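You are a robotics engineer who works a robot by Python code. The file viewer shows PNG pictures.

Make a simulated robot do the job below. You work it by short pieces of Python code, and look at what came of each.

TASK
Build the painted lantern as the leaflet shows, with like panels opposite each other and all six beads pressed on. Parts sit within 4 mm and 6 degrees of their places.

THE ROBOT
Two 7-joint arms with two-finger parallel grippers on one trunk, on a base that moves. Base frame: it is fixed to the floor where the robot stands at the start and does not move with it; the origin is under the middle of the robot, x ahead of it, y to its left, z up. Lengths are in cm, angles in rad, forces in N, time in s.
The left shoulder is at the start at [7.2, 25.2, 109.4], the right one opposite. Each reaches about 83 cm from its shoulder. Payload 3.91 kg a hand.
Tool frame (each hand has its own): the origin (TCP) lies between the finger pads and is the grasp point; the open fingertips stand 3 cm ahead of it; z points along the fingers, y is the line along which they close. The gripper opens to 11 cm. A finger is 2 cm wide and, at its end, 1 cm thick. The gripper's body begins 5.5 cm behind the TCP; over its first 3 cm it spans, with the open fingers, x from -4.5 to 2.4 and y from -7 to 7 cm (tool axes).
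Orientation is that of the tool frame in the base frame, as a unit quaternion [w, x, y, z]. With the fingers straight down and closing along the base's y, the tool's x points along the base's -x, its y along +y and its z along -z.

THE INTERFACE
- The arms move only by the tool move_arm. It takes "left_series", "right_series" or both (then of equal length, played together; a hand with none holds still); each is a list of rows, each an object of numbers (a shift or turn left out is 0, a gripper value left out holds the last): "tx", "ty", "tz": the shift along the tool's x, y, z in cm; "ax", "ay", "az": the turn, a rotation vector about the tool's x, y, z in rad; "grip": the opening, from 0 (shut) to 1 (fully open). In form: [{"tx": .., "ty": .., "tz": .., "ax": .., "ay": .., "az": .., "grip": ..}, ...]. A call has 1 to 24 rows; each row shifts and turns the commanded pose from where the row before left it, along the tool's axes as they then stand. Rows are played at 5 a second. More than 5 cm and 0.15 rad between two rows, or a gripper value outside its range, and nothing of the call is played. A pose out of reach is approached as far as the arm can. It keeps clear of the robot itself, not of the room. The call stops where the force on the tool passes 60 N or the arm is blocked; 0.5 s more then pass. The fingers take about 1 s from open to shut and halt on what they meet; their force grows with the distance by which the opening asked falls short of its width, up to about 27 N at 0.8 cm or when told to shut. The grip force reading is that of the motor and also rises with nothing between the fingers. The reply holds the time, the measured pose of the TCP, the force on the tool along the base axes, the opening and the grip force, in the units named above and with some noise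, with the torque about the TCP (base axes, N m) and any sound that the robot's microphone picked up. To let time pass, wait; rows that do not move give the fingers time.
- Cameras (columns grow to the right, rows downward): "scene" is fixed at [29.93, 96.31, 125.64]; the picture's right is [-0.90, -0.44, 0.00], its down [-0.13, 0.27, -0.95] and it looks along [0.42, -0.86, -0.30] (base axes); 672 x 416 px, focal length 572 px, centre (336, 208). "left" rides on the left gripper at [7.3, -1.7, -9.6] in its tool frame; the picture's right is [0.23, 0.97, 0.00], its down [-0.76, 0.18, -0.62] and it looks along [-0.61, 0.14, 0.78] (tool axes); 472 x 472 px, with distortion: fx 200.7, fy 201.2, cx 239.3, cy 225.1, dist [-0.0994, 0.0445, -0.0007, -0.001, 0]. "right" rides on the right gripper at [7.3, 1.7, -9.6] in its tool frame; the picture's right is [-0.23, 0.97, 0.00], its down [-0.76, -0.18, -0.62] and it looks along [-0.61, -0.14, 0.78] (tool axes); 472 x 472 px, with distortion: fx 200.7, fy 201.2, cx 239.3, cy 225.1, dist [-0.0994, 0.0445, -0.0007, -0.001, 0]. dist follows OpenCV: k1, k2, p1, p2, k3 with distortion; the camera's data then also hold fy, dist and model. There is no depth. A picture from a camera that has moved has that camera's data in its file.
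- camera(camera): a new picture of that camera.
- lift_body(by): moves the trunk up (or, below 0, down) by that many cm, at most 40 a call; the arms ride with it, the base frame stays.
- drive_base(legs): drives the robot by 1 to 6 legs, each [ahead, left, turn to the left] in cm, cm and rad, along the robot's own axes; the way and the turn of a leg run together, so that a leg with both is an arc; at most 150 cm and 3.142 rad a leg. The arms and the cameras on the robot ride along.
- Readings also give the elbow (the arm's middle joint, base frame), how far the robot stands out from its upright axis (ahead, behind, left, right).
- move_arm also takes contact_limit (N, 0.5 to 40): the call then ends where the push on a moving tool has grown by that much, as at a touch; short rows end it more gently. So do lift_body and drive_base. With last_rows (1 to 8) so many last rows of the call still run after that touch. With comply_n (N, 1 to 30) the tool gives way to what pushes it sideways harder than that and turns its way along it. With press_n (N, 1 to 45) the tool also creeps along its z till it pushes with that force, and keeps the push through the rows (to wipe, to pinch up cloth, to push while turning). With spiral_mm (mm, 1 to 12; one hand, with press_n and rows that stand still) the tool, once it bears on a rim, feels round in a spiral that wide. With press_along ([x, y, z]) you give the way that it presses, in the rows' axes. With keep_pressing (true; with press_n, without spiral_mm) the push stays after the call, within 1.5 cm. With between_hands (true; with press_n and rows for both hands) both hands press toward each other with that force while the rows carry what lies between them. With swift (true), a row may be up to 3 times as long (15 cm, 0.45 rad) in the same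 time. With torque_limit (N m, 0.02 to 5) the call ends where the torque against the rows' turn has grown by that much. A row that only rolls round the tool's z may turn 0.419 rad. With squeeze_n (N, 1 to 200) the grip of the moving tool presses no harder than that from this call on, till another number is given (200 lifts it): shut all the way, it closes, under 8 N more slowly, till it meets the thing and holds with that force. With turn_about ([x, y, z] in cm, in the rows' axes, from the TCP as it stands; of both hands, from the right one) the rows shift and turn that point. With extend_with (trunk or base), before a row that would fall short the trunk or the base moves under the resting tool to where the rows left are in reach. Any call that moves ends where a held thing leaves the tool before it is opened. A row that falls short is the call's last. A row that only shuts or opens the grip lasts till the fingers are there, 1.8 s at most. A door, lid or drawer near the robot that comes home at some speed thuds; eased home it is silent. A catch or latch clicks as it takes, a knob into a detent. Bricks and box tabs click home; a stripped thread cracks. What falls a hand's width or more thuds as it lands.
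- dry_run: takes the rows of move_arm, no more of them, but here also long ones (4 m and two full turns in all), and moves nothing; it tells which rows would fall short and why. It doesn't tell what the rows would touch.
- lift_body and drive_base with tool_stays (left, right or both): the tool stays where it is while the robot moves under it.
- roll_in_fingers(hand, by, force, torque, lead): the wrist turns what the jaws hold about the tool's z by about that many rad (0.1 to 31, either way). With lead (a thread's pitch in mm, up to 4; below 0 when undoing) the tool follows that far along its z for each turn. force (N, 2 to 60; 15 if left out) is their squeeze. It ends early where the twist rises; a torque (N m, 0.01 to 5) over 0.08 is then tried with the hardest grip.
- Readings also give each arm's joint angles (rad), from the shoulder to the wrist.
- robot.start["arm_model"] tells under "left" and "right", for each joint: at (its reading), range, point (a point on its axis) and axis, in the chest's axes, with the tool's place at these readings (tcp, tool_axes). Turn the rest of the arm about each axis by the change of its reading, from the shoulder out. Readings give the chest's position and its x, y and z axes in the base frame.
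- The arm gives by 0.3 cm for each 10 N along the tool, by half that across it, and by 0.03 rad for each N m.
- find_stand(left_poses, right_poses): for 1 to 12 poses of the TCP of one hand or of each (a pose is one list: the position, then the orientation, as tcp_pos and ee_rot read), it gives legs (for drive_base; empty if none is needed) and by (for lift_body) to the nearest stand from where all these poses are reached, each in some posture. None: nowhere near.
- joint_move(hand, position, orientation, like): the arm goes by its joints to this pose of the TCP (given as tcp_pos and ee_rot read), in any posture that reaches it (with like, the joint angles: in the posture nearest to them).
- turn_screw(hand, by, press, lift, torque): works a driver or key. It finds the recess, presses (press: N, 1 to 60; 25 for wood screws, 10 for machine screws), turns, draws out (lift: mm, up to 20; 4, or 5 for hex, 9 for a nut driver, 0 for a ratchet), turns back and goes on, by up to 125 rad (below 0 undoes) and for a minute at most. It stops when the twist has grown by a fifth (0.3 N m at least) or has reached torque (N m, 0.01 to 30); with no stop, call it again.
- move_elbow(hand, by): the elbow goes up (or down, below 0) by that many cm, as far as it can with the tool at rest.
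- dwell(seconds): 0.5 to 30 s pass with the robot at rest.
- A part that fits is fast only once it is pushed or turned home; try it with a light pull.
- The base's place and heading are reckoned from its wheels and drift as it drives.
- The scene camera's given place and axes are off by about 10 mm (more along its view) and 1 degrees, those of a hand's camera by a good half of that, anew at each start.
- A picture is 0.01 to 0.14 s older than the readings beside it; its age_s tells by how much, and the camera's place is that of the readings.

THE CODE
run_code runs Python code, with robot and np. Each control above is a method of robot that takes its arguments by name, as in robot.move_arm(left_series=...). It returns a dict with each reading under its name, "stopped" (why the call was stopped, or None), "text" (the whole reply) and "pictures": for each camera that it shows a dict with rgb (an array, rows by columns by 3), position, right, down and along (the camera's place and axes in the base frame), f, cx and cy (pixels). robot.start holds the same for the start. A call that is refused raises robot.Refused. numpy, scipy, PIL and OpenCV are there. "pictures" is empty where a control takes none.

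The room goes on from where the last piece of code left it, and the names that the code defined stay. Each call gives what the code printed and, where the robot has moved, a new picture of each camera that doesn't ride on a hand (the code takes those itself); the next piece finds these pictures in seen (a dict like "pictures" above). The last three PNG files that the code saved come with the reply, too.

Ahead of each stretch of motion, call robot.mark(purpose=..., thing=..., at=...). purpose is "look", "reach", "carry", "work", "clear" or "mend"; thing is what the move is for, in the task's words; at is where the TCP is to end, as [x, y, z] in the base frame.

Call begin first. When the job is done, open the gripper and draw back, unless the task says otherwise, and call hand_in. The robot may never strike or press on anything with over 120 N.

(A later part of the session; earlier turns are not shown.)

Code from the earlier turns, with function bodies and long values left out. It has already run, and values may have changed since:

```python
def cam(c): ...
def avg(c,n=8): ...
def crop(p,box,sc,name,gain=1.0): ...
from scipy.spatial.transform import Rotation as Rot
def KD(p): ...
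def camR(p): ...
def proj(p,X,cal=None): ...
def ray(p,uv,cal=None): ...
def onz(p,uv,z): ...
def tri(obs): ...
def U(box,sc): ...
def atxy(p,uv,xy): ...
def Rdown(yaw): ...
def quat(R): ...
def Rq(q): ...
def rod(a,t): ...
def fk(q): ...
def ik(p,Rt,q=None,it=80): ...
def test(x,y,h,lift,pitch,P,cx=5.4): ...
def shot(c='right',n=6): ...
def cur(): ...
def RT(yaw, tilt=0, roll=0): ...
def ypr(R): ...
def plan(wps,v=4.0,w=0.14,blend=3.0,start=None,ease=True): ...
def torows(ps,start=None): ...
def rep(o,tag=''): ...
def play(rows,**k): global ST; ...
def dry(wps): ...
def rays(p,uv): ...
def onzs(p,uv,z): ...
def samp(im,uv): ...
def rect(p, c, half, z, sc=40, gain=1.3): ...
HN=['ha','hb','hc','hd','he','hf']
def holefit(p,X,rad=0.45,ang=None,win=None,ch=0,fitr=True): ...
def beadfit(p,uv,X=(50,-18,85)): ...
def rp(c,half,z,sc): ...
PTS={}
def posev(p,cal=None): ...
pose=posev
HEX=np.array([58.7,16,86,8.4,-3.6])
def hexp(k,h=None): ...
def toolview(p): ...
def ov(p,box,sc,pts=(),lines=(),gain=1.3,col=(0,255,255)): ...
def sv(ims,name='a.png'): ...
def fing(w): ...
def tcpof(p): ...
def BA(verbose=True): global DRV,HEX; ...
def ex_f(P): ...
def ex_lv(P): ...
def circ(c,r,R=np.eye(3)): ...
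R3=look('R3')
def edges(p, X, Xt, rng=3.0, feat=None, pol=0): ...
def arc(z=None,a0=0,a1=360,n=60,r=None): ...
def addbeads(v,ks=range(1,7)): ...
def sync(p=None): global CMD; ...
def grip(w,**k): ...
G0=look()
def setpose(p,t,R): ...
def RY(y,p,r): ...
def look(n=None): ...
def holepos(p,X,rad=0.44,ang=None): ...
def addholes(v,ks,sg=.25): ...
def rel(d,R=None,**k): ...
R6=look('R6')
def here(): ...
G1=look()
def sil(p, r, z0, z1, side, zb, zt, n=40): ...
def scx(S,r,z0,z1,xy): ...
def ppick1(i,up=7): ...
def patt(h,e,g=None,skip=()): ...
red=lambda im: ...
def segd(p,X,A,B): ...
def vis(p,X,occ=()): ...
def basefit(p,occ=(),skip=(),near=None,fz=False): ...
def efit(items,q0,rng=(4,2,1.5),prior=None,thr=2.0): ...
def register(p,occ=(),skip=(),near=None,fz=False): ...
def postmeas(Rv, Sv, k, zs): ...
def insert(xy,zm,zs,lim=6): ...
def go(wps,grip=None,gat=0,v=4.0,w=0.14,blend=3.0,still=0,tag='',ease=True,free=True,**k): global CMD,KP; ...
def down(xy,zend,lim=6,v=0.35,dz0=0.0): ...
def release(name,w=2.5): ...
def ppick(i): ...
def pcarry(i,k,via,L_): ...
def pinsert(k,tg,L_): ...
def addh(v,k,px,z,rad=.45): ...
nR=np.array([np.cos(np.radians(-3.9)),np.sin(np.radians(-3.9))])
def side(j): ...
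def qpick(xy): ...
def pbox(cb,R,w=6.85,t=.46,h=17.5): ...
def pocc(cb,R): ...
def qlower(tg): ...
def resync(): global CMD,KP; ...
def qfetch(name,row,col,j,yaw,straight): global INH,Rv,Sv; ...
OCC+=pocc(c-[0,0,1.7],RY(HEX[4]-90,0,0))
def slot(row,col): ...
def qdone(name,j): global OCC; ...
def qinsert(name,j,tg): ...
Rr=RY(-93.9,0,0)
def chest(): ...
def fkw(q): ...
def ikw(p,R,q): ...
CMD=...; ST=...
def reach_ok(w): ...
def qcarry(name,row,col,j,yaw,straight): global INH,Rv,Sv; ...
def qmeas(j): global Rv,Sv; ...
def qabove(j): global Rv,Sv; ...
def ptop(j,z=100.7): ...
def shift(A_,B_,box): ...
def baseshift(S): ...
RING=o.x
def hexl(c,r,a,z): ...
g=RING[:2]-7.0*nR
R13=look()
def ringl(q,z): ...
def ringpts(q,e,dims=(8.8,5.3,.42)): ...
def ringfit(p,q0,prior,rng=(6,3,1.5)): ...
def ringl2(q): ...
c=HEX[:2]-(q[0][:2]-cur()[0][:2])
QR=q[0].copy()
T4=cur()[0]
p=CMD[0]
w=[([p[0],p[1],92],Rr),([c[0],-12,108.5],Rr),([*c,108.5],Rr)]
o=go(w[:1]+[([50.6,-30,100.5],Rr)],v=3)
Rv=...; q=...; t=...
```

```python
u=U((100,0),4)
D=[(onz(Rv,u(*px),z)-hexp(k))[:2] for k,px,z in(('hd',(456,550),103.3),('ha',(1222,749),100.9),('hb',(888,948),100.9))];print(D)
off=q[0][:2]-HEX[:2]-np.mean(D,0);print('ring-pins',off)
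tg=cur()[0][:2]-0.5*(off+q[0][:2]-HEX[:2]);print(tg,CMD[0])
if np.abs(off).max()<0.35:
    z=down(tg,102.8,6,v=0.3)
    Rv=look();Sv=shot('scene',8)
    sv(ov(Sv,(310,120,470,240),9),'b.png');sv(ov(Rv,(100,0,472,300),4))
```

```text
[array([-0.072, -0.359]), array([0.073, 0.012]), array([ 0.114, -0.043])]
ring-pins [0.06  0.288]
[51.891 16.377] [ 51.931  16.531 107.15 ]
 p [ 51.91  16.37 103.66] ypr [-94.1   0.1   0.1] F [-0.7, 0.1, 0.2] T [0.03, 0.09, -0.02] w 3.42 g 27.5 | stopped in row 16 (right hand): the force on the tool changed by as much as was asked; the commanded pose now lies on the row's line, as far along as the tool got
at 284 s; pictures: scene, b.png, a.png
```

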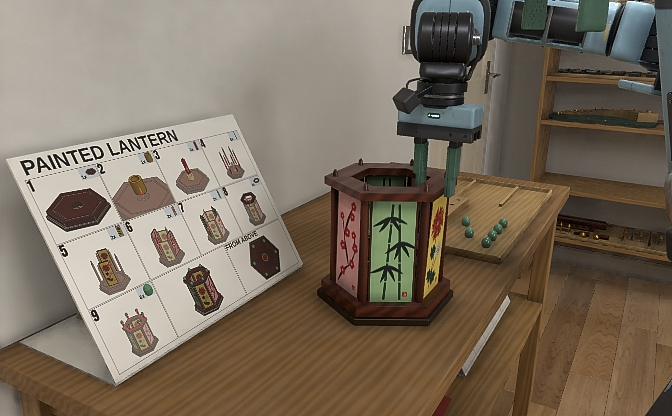

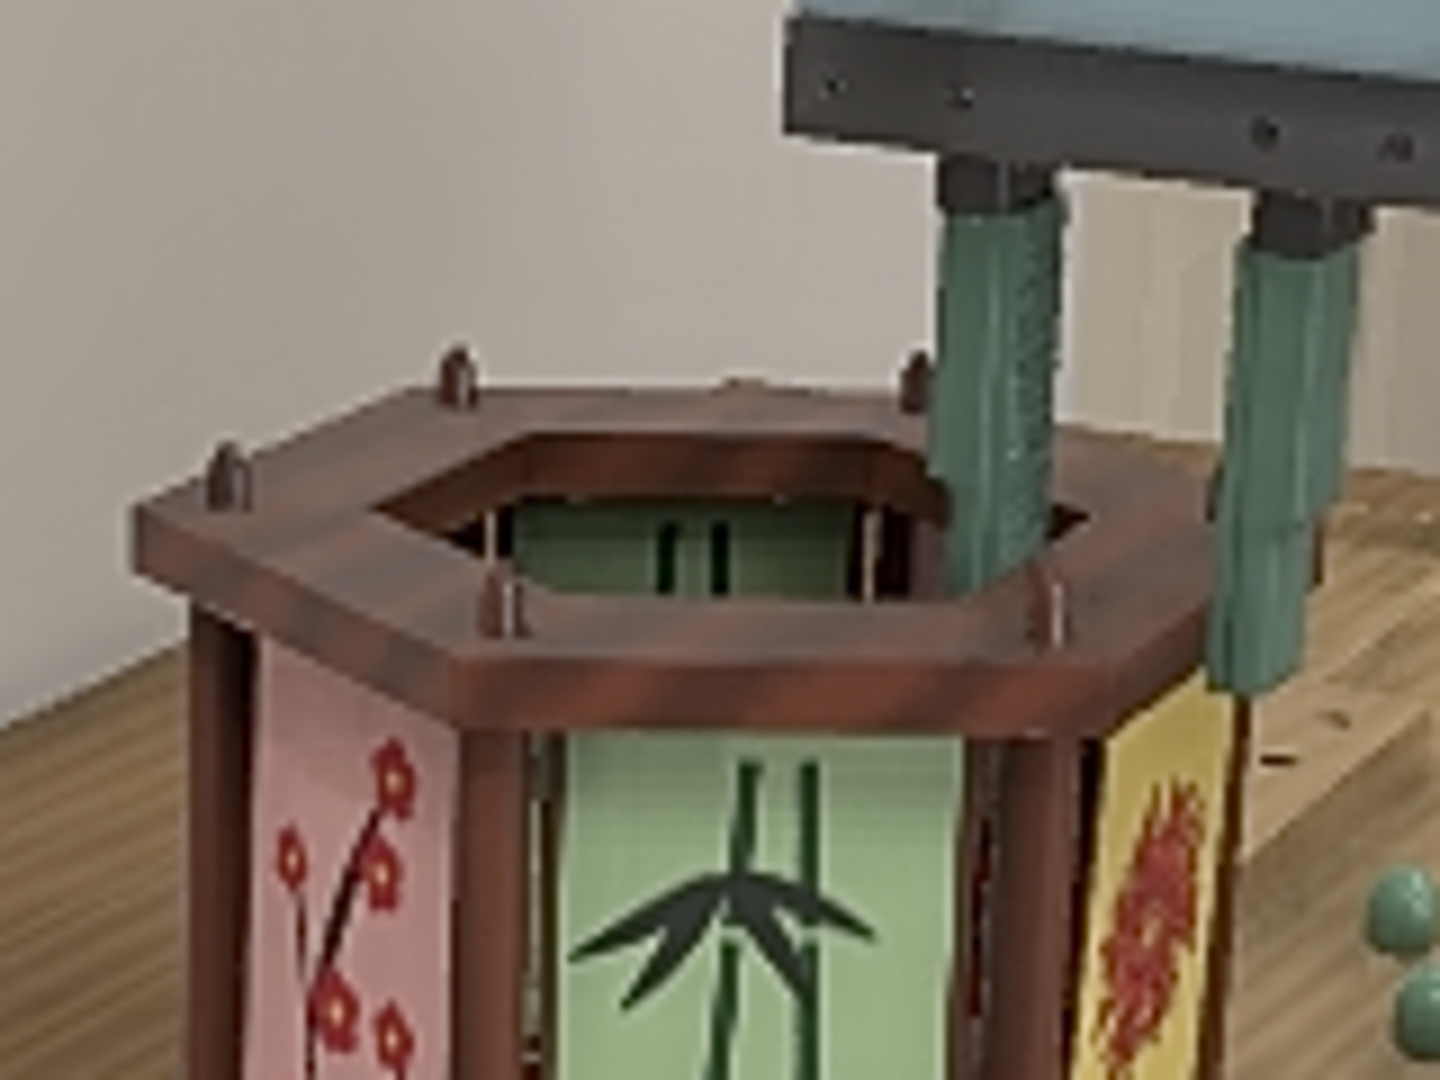

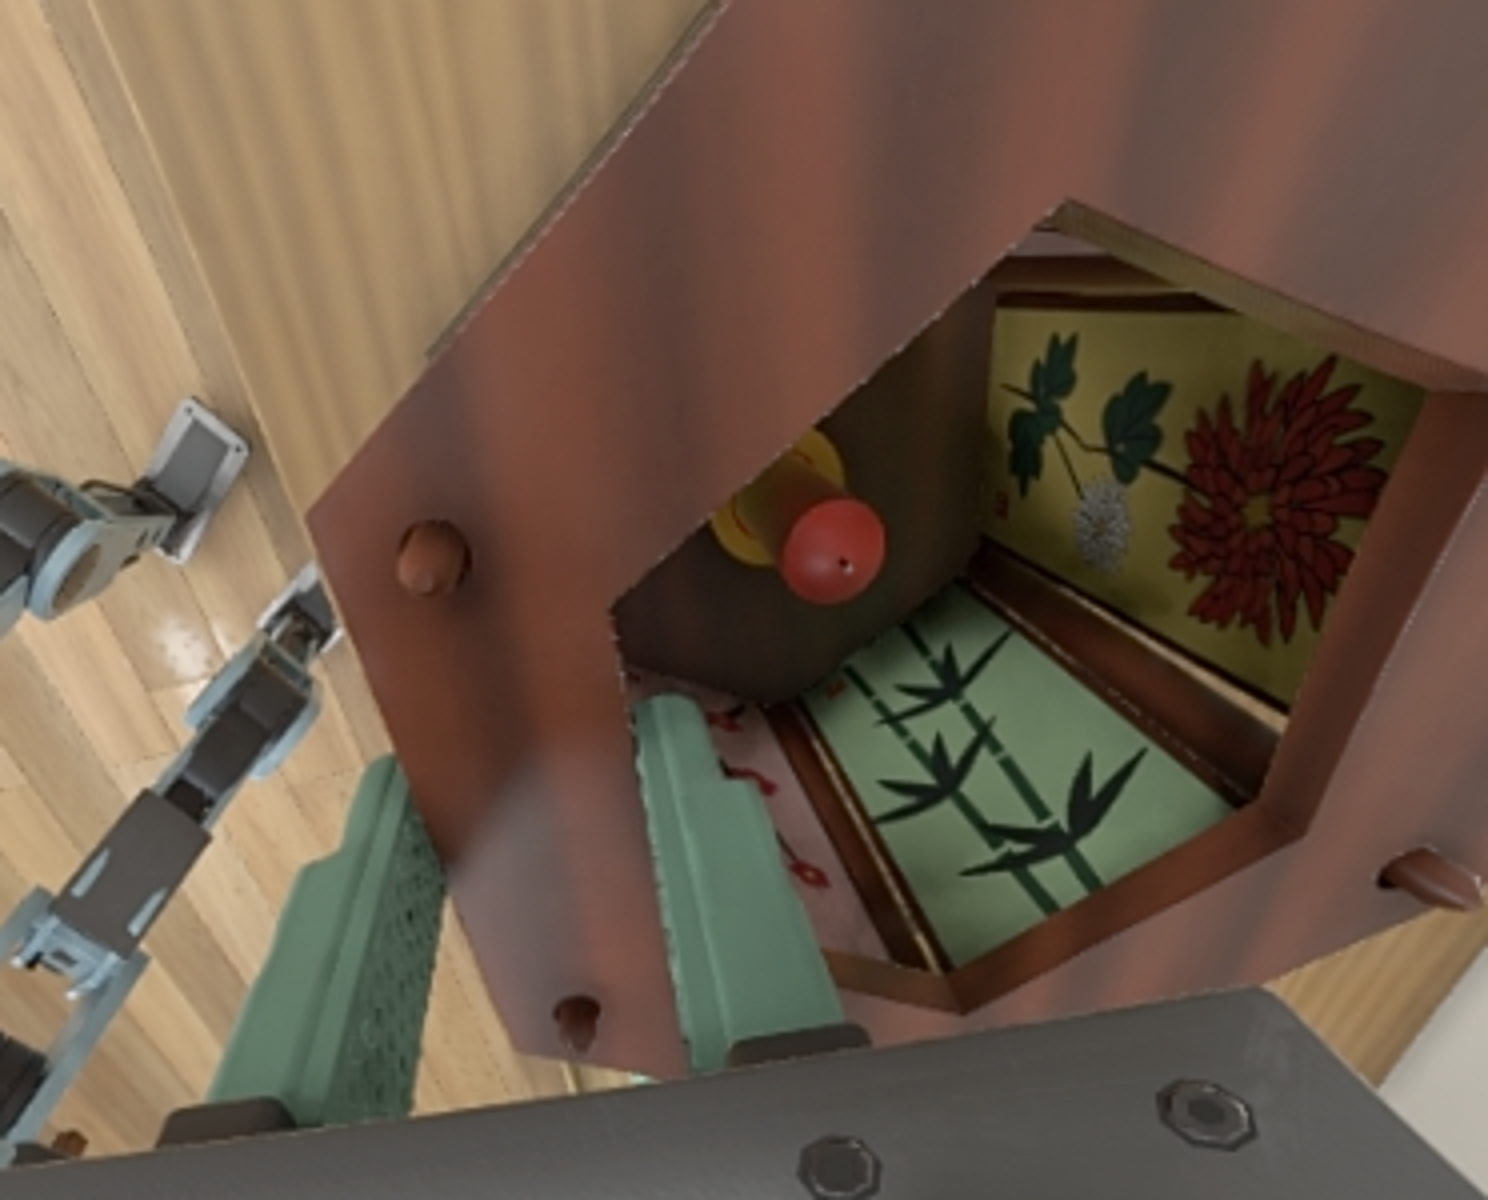

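```python
release('top ring',4.3)
Rb=RY(-72,0,0);b=PTS['b1'];robot.mark(purpose='reach',thing='bead 1',at=[b[0],b[1],85.9]);p=CMD[0]
w=[([p[0],p[1],109],Rr),([50.5,0,107],Rb),([b[0],b[1],96],Rb),([b[0],b[1],89],Rb)]
assert reach_ok(w+[([b[0],b[1],85.9],Rb)])
go(w,grip=3.2,gat=2,blend=3)
R14=look();S14=shot('scene',10)
qs=efit([(S14,lambda q,e:np.concatenate([ringpts(q,e)[j*24:j*24+24] for j in(0,5,4)]),None,0)],[58.95,16,102.1,0,0,-3.7],(2,1.5),prior=[.1,.05,1,.1,1,.1]);print(qs)
sv(ov(S14,(310,140,470,230),10,lines=ringl2(np.array([*HEX[:2],102.08,0,0,HEX[4]]))[:2]+ringl2(np.array([*HEX[:2],100.88,0,0,HEX[4]]))[:1],pts=[hexp(k)+[0,0,18.4] for k in HN]),'b.png')
sv(ov(R14,(60,40,420,300),4,pts=[PTS['b%d'%i] for i in range(1,7)]));crop(S14,(455,210,515,255),20,'c.png',1.3)
```

```text
grip p [ 51.9   16.36 103.64] ypr [-94.1   0.1   0.1] F [-0.1, 0.1, 0.1] T [-0.03, -0.01, 0.02] w 4.3 g 0.1 | 
 e[-0.08 -0.02  0.21] p [ 48.43 -12.45  89.21] ypr [-72.4   0.1   0.1] F [-0.9, -0.2, 0.2] T [-0.03, 0.01, 0.03] w 3.21 g 0.1 | 
(array([ 58.879,  15.998, 102.123,  -0.006,   0.018,  -3.701]), 0.12, 71)
at 287 s; pictures: scene, b.png, a.png, c.png
```

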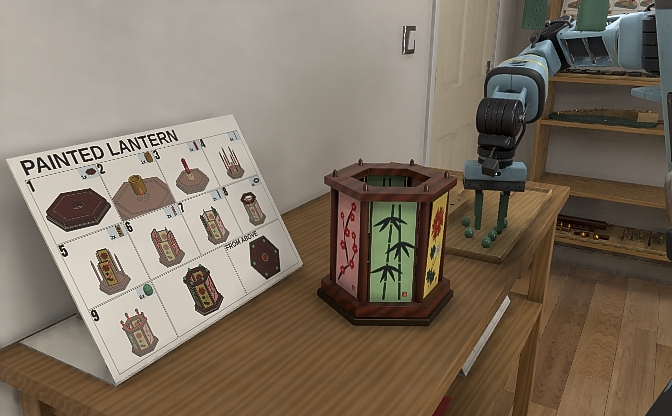

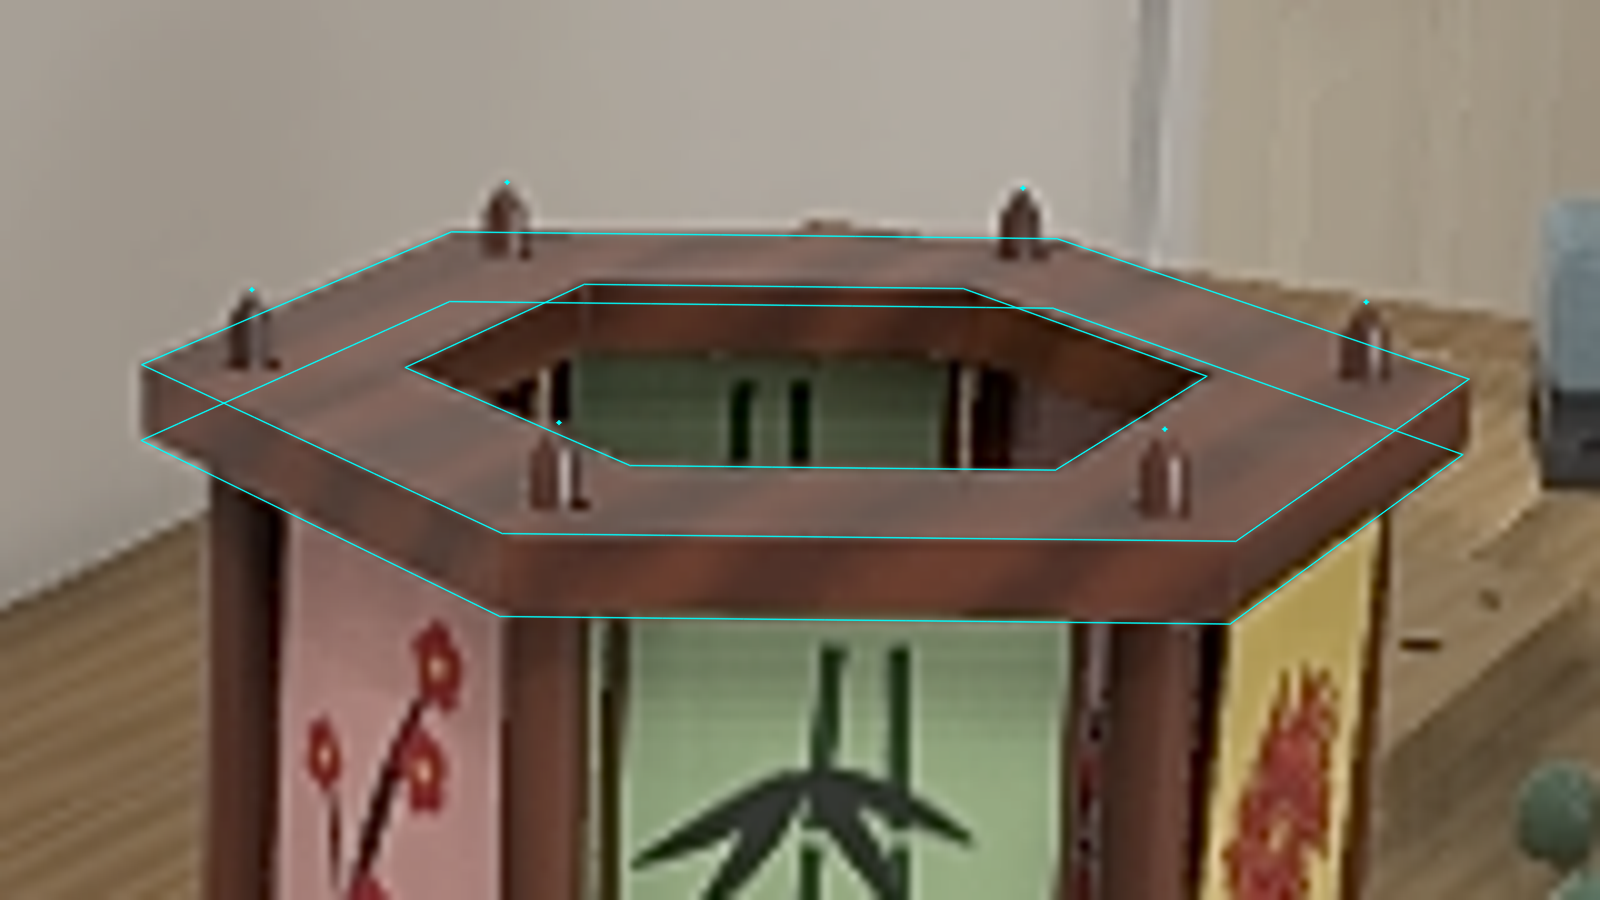

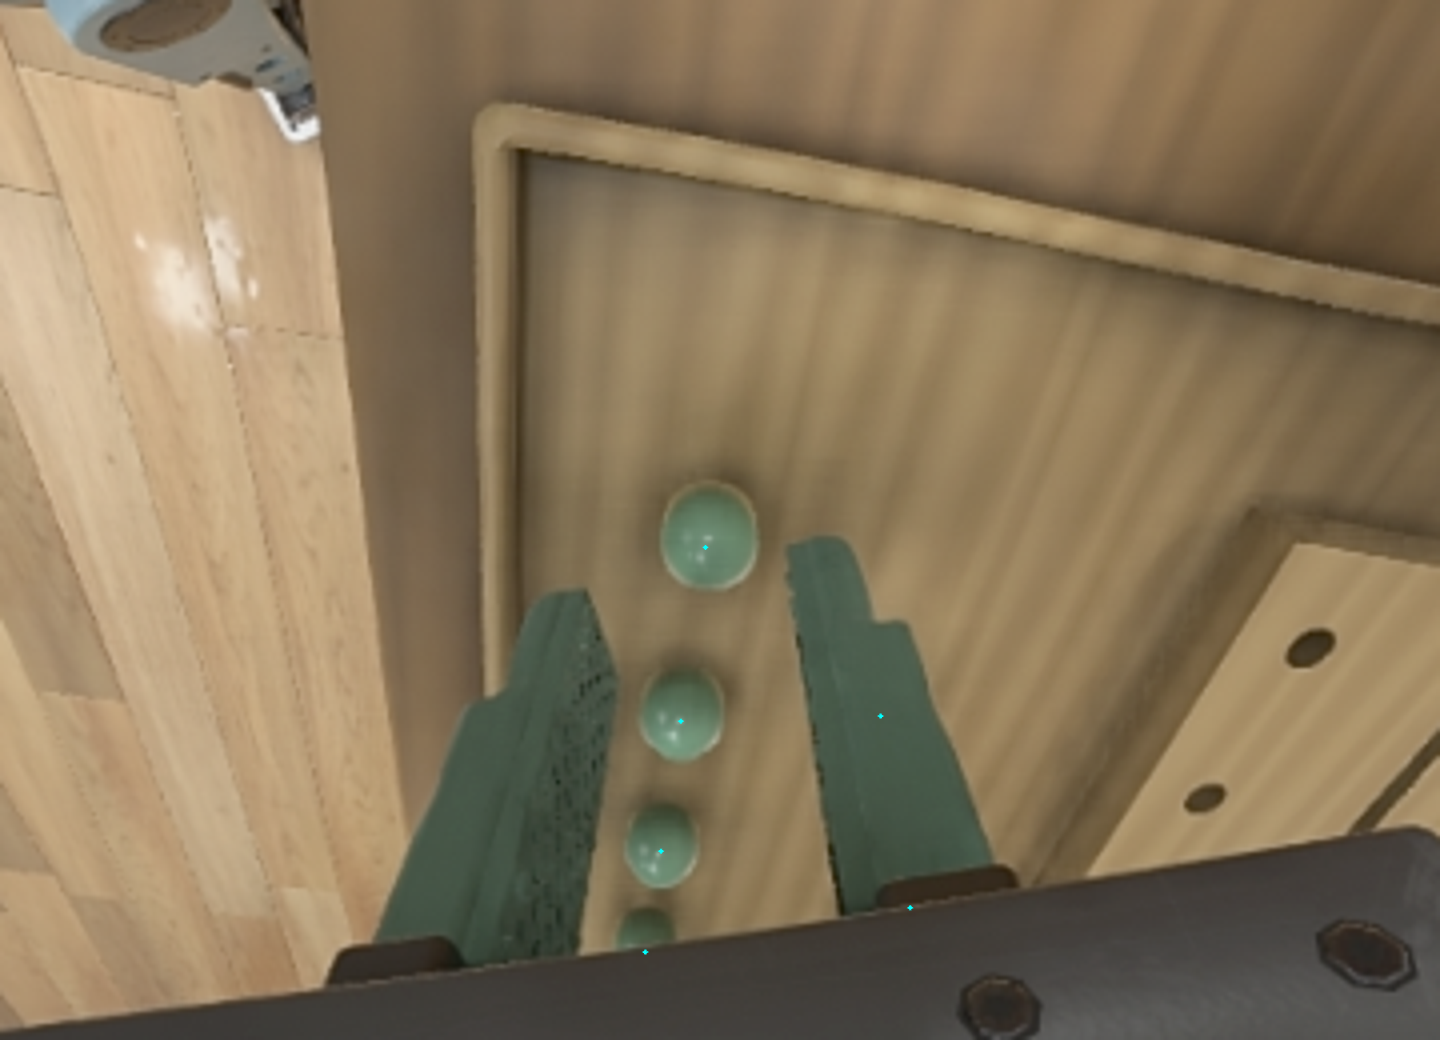

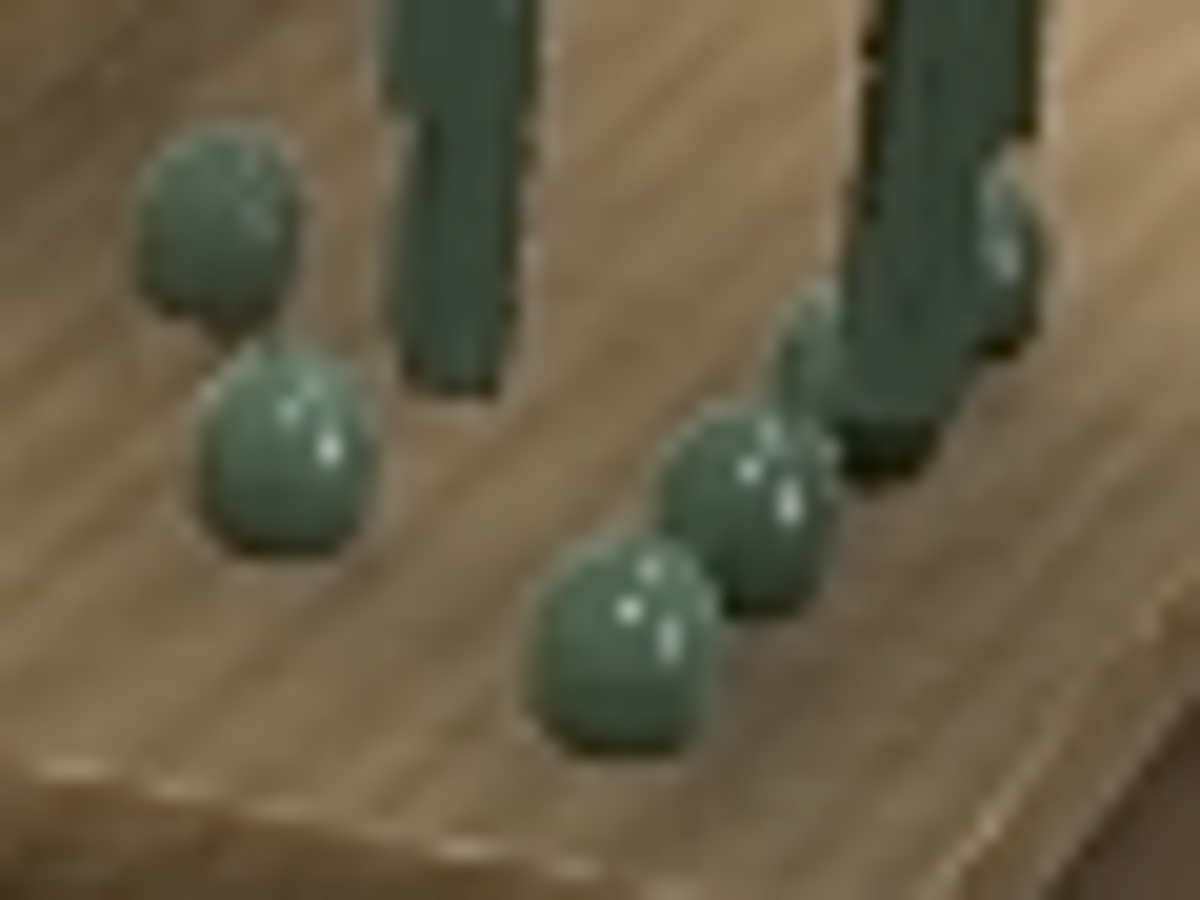

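```python
ZR=102.08
def sph(p,c,r,e,a0=0,a1=360,n=40,k=1.13):
    C=pose(p)[0];S_=np.array([1,1,k]);v=(C-c)/S_;d=np.linalg.norm(v);v/=d
    a=np.cross([0,0,1.],v);a/=np.linalg.norm(a);b=np.cross(v,a);t=np.radians(np.linspace(a0,a1,n))+e
    return c+S_*(r*r/d*v+r*np.sqrt(1-(r/d)**2)*(np.cos(t)[:,None]*a+np.sin(t)[:,None]*b))
print(efit([(R14,lambda q,e:sph(R14,np.r_[q[:2],83.7],q[2],e),lambda im:im[...,1]-im[...,0],0)],[48.55,-12.35,.93]))
def bgrip(i,d=(0.02,0.05)):
    b=PTS['b%d'%i]
    o=go([([b[0]+d[0],b[1]+d[1],85.85],None)],v=1.2,contact_limit=5)
    if o['stopped']: rel([0,0,.25],v=.3)
    o=grip(0);assert 1.5<o['right_gripper_width']<2.1
    t,R=cur();x=R.T@(np.r_[b[:2],83.47]-t);x[1]=0;return x
def bcarry(name,k):
    global Rv,Sv
    h=hexp(k);R=cur()[1];xy=h[:2]-(R@INB)[:2];robot.mark(purpose='carry',thing=name,at=[*map(float,xy),105.4]);p=CMD[0]
    w=[([p[0],p[1],93],Rb),([.5*p[0]+.5*xy[0],-2,109.5],Rb),([*xy,109.5],Rb)]
    assert reach_ok(w+[([*xy,104.5],Rb)])
    o=go(w+[([*xy,103.25+1.2+.97+INB[2]],Rb)],blend=2);assert not o['stopped']
    Rv=look();Sv=shot('scene',10)
INB=bgrip(1);print(INB)
bcarry('bead 1','hf')
def bshow(k,c=None):
    t,R=cur();c=t+R@INB if c is None else c;tip=hexp(k)+[0,0,18.37];q=proj(Sv,tip)[0].astype(int)
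    sv([ov(Rv,(190,125,280,225),9,pts=[tip],lines=[sph(Rv,c,.93,0),circ(hexp(k)+[0,0,17.2],.43)],gain=1.5),ov(Sv,(q[0]-22,q[1]-36,q[0]+22,q[1]+14),18,pts=[tip],lines=[sph(Sv,c,.93,0)],gain=1.5)])
bshow('hf')
```

```text
(array([ 48.565, -12.163,   0.9  ]), 0.1, 40)
 e[ 0.02 -0.17 -0.14] p [ 48.55 -12.55  85.71] ypr [-72.   -0.2  -0. ] F [0.4, -0.5, 0.1] T [-0.02, -0.02, -0.03] w 3.21 g 0.0 | 
grip p [ 48.55 -12.55  85.71] ypr [-72.   -0.2  -0. ] F [0.2, 0.5, -0.3] T [-0.03, 0.0, 0.03] w 1.71 g 26.6 | 
[0.117 0.    2.24 ]
 e[-0.11  0.11 -0.07] p [ 66.48  19.74 107.59] ypr [-72.   -0.2  -0. ] F [1.4, -0.3, 0.4] T [0.02, -0.01, -0.02] w 1.74 g 27.2 |
at 293 s; pictures: scene, a.png
```

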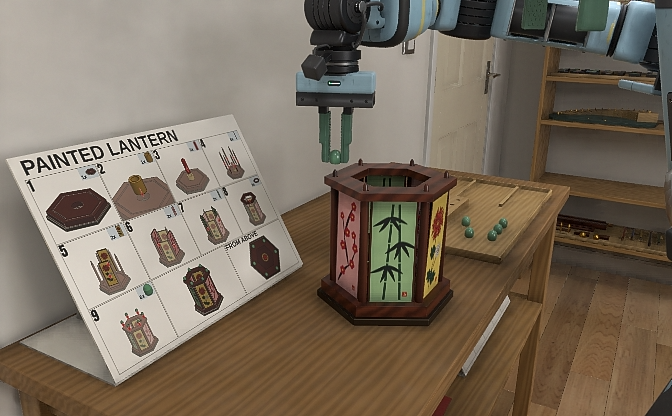

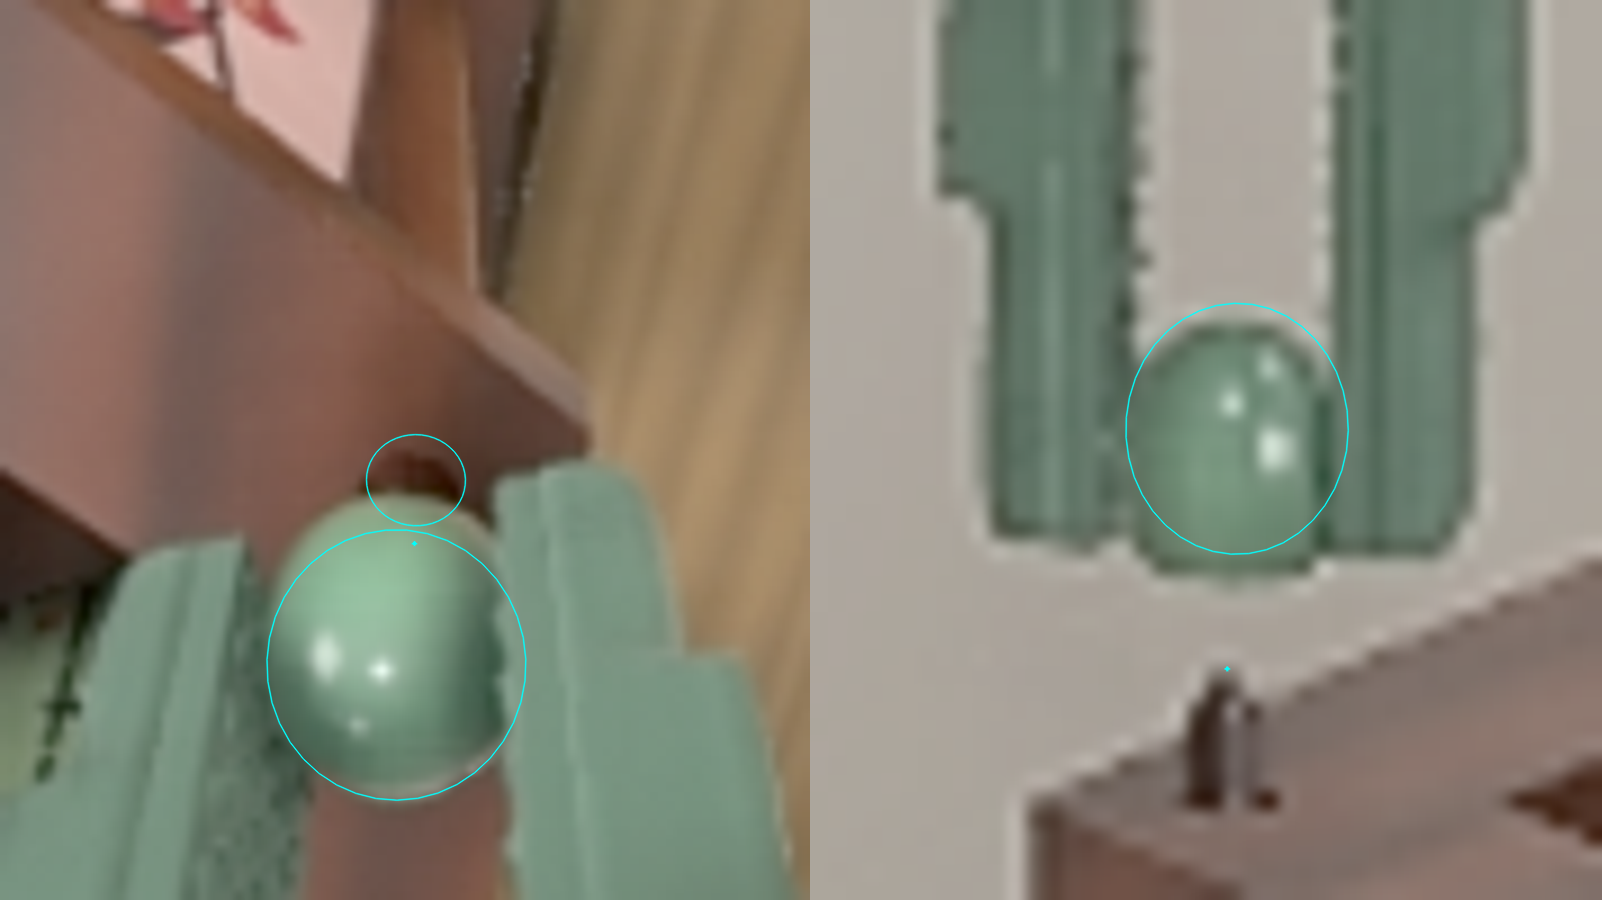

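```python
def ringall(q,e):
    out=[]
    for j in range(6):
        a=np.radians(60*j);n=np.array([np.cos(a),np.sin(a),0]);t=np.array([-n[1],n[0],0])
        out+=[n*8.8+(np.linspace(-4.7,4.7,24)+e)[:,None]*t,n*5.3+(np.linspace(-2.8,2.8,16)+e)[:,None]*t]
    return q[:3]+np.concatenate(out)@Rot.from_euler('z',q[3],degrees=True).as_matrix().T
def ringview(p):
    q0=np.array([*HEX[:2],ZR,HEX[4]]);sv_=OCC[:];OCC[:]=[];m=vis(p,ringall(q0,0));OCC[:]=sv_
    return efit([(p,lambda q,e:ringall(q,e)[m],None,0)],q0,(5,2.5,1.5),prior=[.3,.3,.3,.3],thr=2)
gr=lambda im:im[...,1]-im[...,0]
def bmeas(k):
    global INB
    t,R=cur();rq,e,n=ringview(Rv);c=t+R@INB
    fs=lambda q,e:np.r_[sph(Sv,c+R@[0,q[0],q[1]],.9,e,50,130,16,1.2),sph(Sv,c+R@[0,q[0],q[1]],.9,e,255,285,16,1.2)]
    qs=efit([(Sv,fs,None,0)],[0,0],(3,1.5),prior=[.1,1])
    zs=c[2]-qs[0][1];zv=zs+rq[2]-ZR;zt=t[2]-zv
    fh=lambda q,e:np.r_[sph(Rv,t+R@[q[0],0,zt],.9,e,55,125,16,q[1]),sph(Rv,t+R@[q[0],0,zt],.9,e,235,305,16,q[1])]
    qh=efit([(Rv,fh,gr,0)],[INB[0],1.5],(5,2.5,1.5))
    INB=np.array([qh[0][0],0,zt]);cv_=t+R@INB;hh=np.r_[rq[:3],HEX[3],rq[3]];pin=hexp(k,hh)
    d=(cv_-pin)[:2];print('ring',rq-[*HEX[:2],ZR,HEX[4]],e,n,'scene',qs,'hand',qh,'INB',INB,'off',d,'scene lateral',((c+R@[0,qs[0][0],0]-hexp(k))@R[:,1]).round(2),'hand lateral',(d@R[:2,1]).round(2))
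    P=ringall(rq,0);q=proj(Sv,hexp(k)+[0,0,18.37])[0].astype(int)
    sv([ov(Rv,(130,60,340,260),4.5,pts=list(P[::2]),lines=[sph(Rv,cv_,.9,0,k=qh[0][1]),circ(pin,.43)],gain=1.5),ov(Sv,(q[0]-22,q[1]-36,q[0]+22,q[1]+14),16,lines=[sph(Sv,c+R@[0,*qs[0]],.9,0,k=1.2)],gain=1.5)])
    return t[:2]-d,(hexp(k)-R@INB)[:2]
print(bmeas('hf'),CMD[0])
```

```text
ring [-0.05  -0.146  0.059  0.001] 0.19 168 scene (array([0.003, 0.197]), 0.22, 34) hand (array([0.21 , 1.597]), 0.23, 32) INB [0.21  0.    2.378] off [-0.093  0.346] scene lateral -0.06 hand lateral 0.02
(array([66.573, 19.394]), array([66.623, 19.54 ])) [ 66.535  19.686 107.624]
at 293 s; pictures: a.png
```

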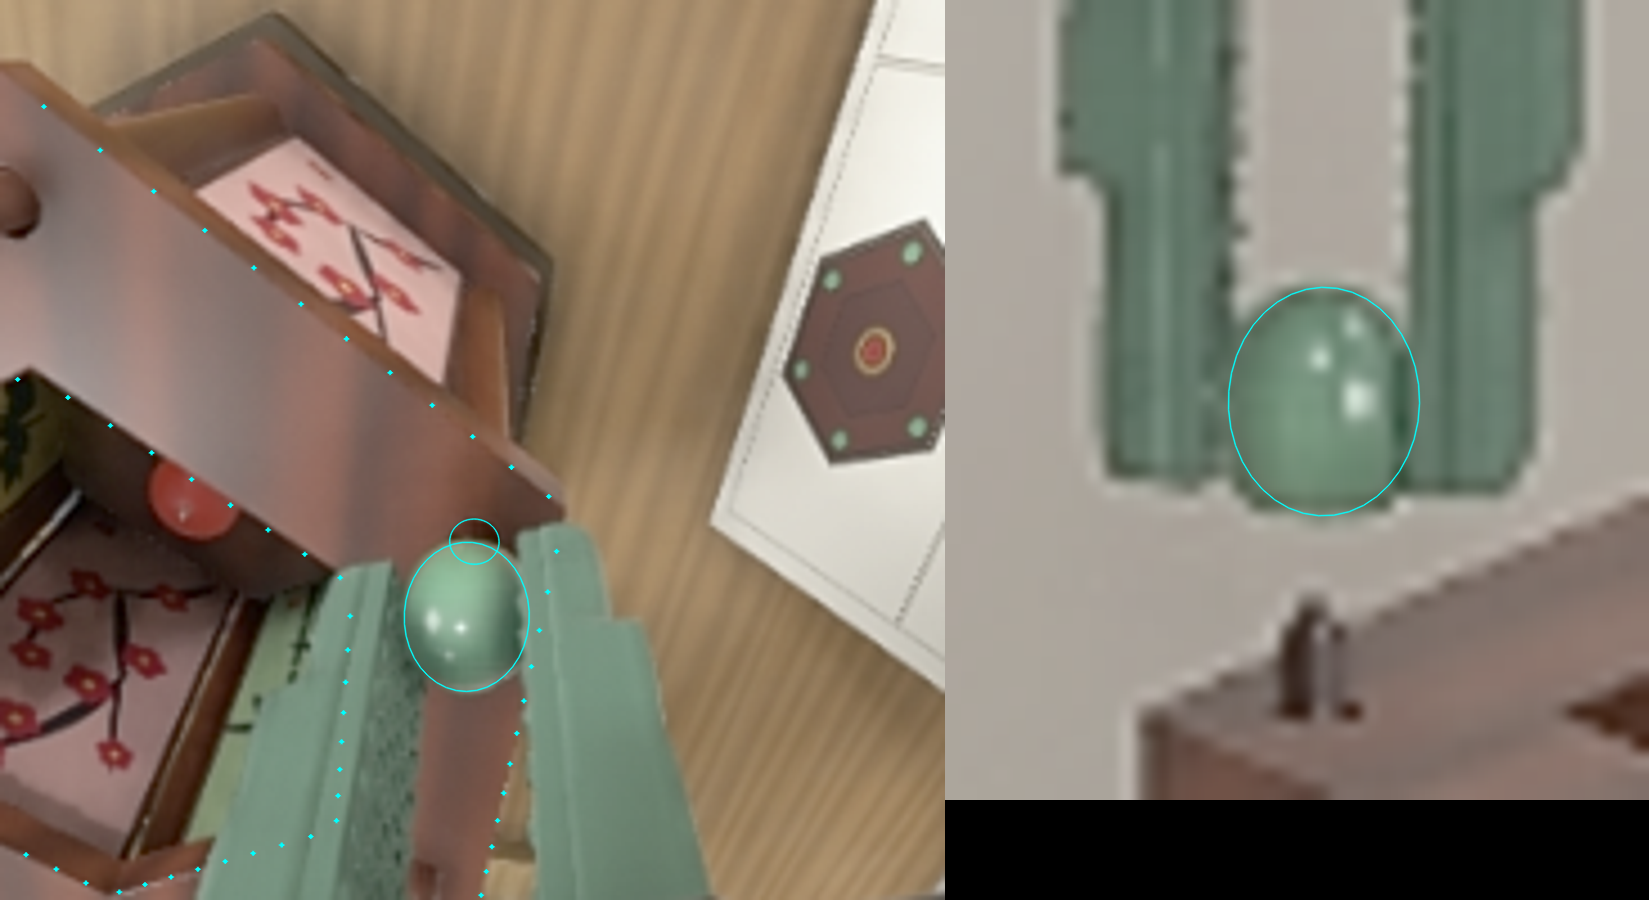

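```python
for nm,p,ids in(('R14',R14,(1,2,3)),('R3',R3,(4,5,6)),('G0',G0,(3,5,6)),('G1',G1,(1,2,3,4)),('R6',R6,(3,4))):
    for i in ids:
        b=PTS['b%d'%i];v=pose(p)[0]-b;th=np.arctan2(np.hypot(*v[:2]),v[2])
        q,e,n=efit([(p,lambda q,e:sph(p,np.r_[q[:2],83.5],q[2],e,k=q[3]),gr,0)],[b[0],b[1],.9,1.3],(4,2,1.5))
        print(nm,i,np.degrees(th).round(0),q[2:].round(2),'ratio',np.hypot(np.cos(th),q[3]*np.sin(th)).round(3),'half extent',(q[2]*np.hypot(np.cos(th),q[3]*np.sin(th))).round(3),e)
t,R=cur();v=pose(Rv)[0]-t-R@INB;th=np.arctan2(np.hypot(*v[:2]),v[2]);print('held',np.degrees(th),.9*np.hypot(np.cos(th),1.6*np.sin(th)))
sv([ov(Rv,(208,170,260,222),14),ov(R14,(215,152,260,197),16)])
```

```text
R14 1 25.0 [0.91 1.11] ratio 1.021 half extent 0.934 0.1
R14 2 37.0 [0.9  1.33] ratio 1.132 half extent 1.018 0.14
R14 3 47.0 [0.9  1.35] ratio 1.2 half extent 1.083 0.1
R3 4 38.0 [0.92 1.14] ratio 1.054 half extent 0.967 0.18
R3 5 22.0 [0.86 1.42] ratio 1.068 half extent 0.92 0.15
R3 6 38.0 [0.89 1.39] ratio 1.162 half extent 1.036 0.17
G0 3 36.0 [0.91 1.24] ratio 1.089 half extent 0.991 0.3
G0 5 28.0 [0.87 1.39] ratio 1.099 half extent 0.959 0.12
G0 6 46.0 [0.88 1.39] ratio 1.22 half extent 1.079 0.15
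G1 1 22.0 [0.85 1.49] ratio 1.079 half extent 0.92 0.15
G1 2 31.0 [0.9  1.27] ratio 1.078 half extent 0.971 0.13
G1 3 40.0 [0.9  1.38] ratio 1.174 half extent 1.059 0.11
G1 4 48.0 [0.9  1.37] ratio 1.215 half extent 1.091 0.15
R6 3 33.0 [0.9  1.39] ratio 1.129 half extent 1.016 0.13
R6 4 40.0 [0.89 1.36] ratio 1.165 half extent 1.041 0.15
held 30.47992626621291 1.0654154860887985
at 293 s; pictures: a.png
```

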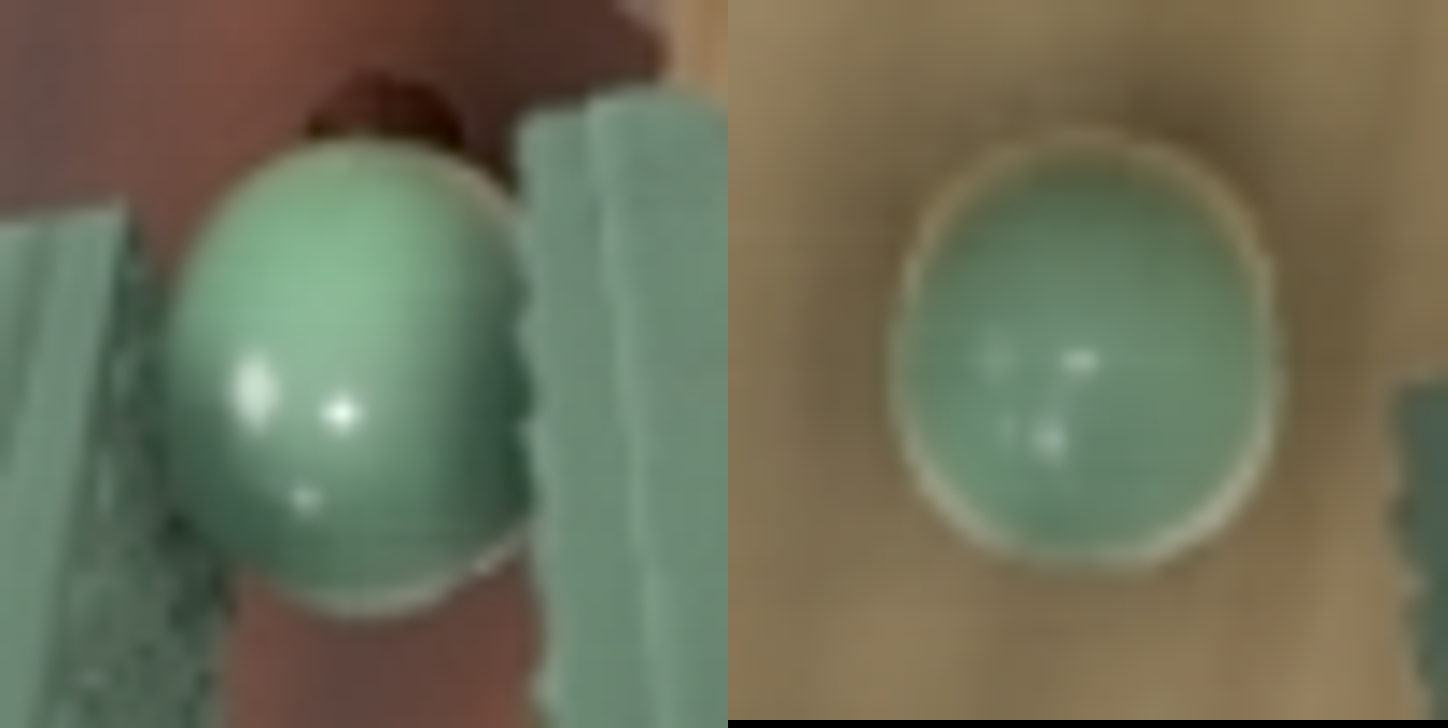

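```python
z=down(np.array([66.62,19.47]),105.0,5,v=0.3)
def bside(k,name='a.png'):
    global Rv,Sv
    Rv=look();Sv=shot('scene',10);h=hexp(k);c=np.r_[h[:2],ZR+1.02];q=proj(Sv,c)[0].astype(int)
    sv([ov(Rv,(190,135,280,235),8,gain=1.5),ov(Sv,(q[0]-22,q[1]-28,q[0]+22,q[1]+22),16,lines=[sph(Sv,c,.9,0,k=1.2)],gain=1.5)],name)
bside('hf')
```

```text
p [ 66.8   19.53 105.48] ypr [-72.   -0.2  -0. ] F [-1.3, 0.6, -1.0] T [0.06, -0.07, -0.02] w 1.74 g 27.2 | heard: snap / stopped in row 10 (right hand): the force on the tool changed by as much as was asked; the commanded pose now lies on the row's line, as far along as the tool got
at 296 s; pictures: scene, a.png
```

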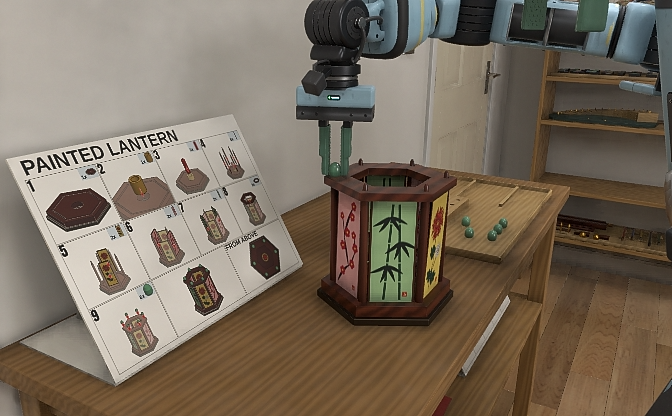

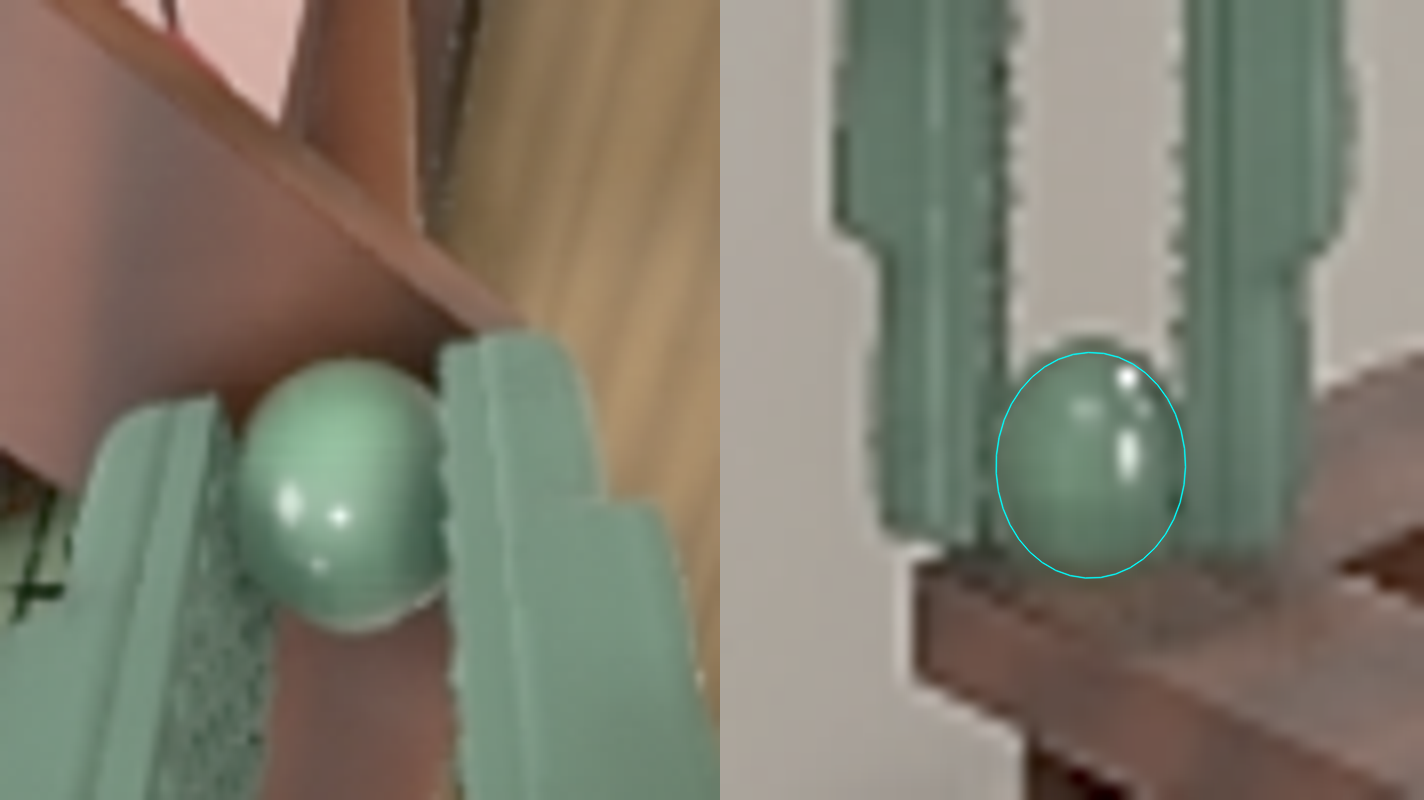

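```python
robot.mark(purpose='work',thing='bead 1',at=[66.7,19.5,105.45])
Sa=Sv
o=play([{'tz':.3},{'tz':.25},{'tz':0.},{'tz':0.}]);rep(o,'press');Sp=shot('scene',6)
o=play([{'tz':-.55},{'tz':-.15},{'tz':-.12},{'tz':0.},{'tz':0.}]);rep(o,'pull');CMD[0][2]+=.27
Sb=shot('scene',10)
for S_ in(Sp,Sb): print([shift(Sa,S_,b).round(2) for b in((326,150,345,170),(322,180,345,200),(362,186,385,203),(440,172,462,195))])
sv([ov(S_,(315,140,385,300),7,gain=1.4) for S_ in(Sa,Sb)])
```

```text
press p [ 66.82  19.47 105.51] ypr [-72.   -0.2  -0. ] F [0.0, -1.0, 12.2] T [-0.03, 0.08, -0.02] w 1.74 g 26.6 | 
pull p [ 66.81  19.59 105.63] ypr [-71.9  -0.   -0. ] F [-0.5, 1.0, -1.2] T [0.1, 0.02, 0.02] w 1.74 g 26.9 | 
[array([-0.36,  0.14], dtype=float32), array([-0.14,  0.01], dtype=float32), array([-0.2,  0. ], dtype=float32), array([-0.14, -0.02], dtype=float32)]
[array([-0.31, -0.22], dtype=float32), array([ 0.15, -0.49], dtype=float32), array([-0.03, -0.45], dtype=float32), array([-0.05,  0.01], dtype=float32)]
at 298 s; pictures: scene, a.png
```

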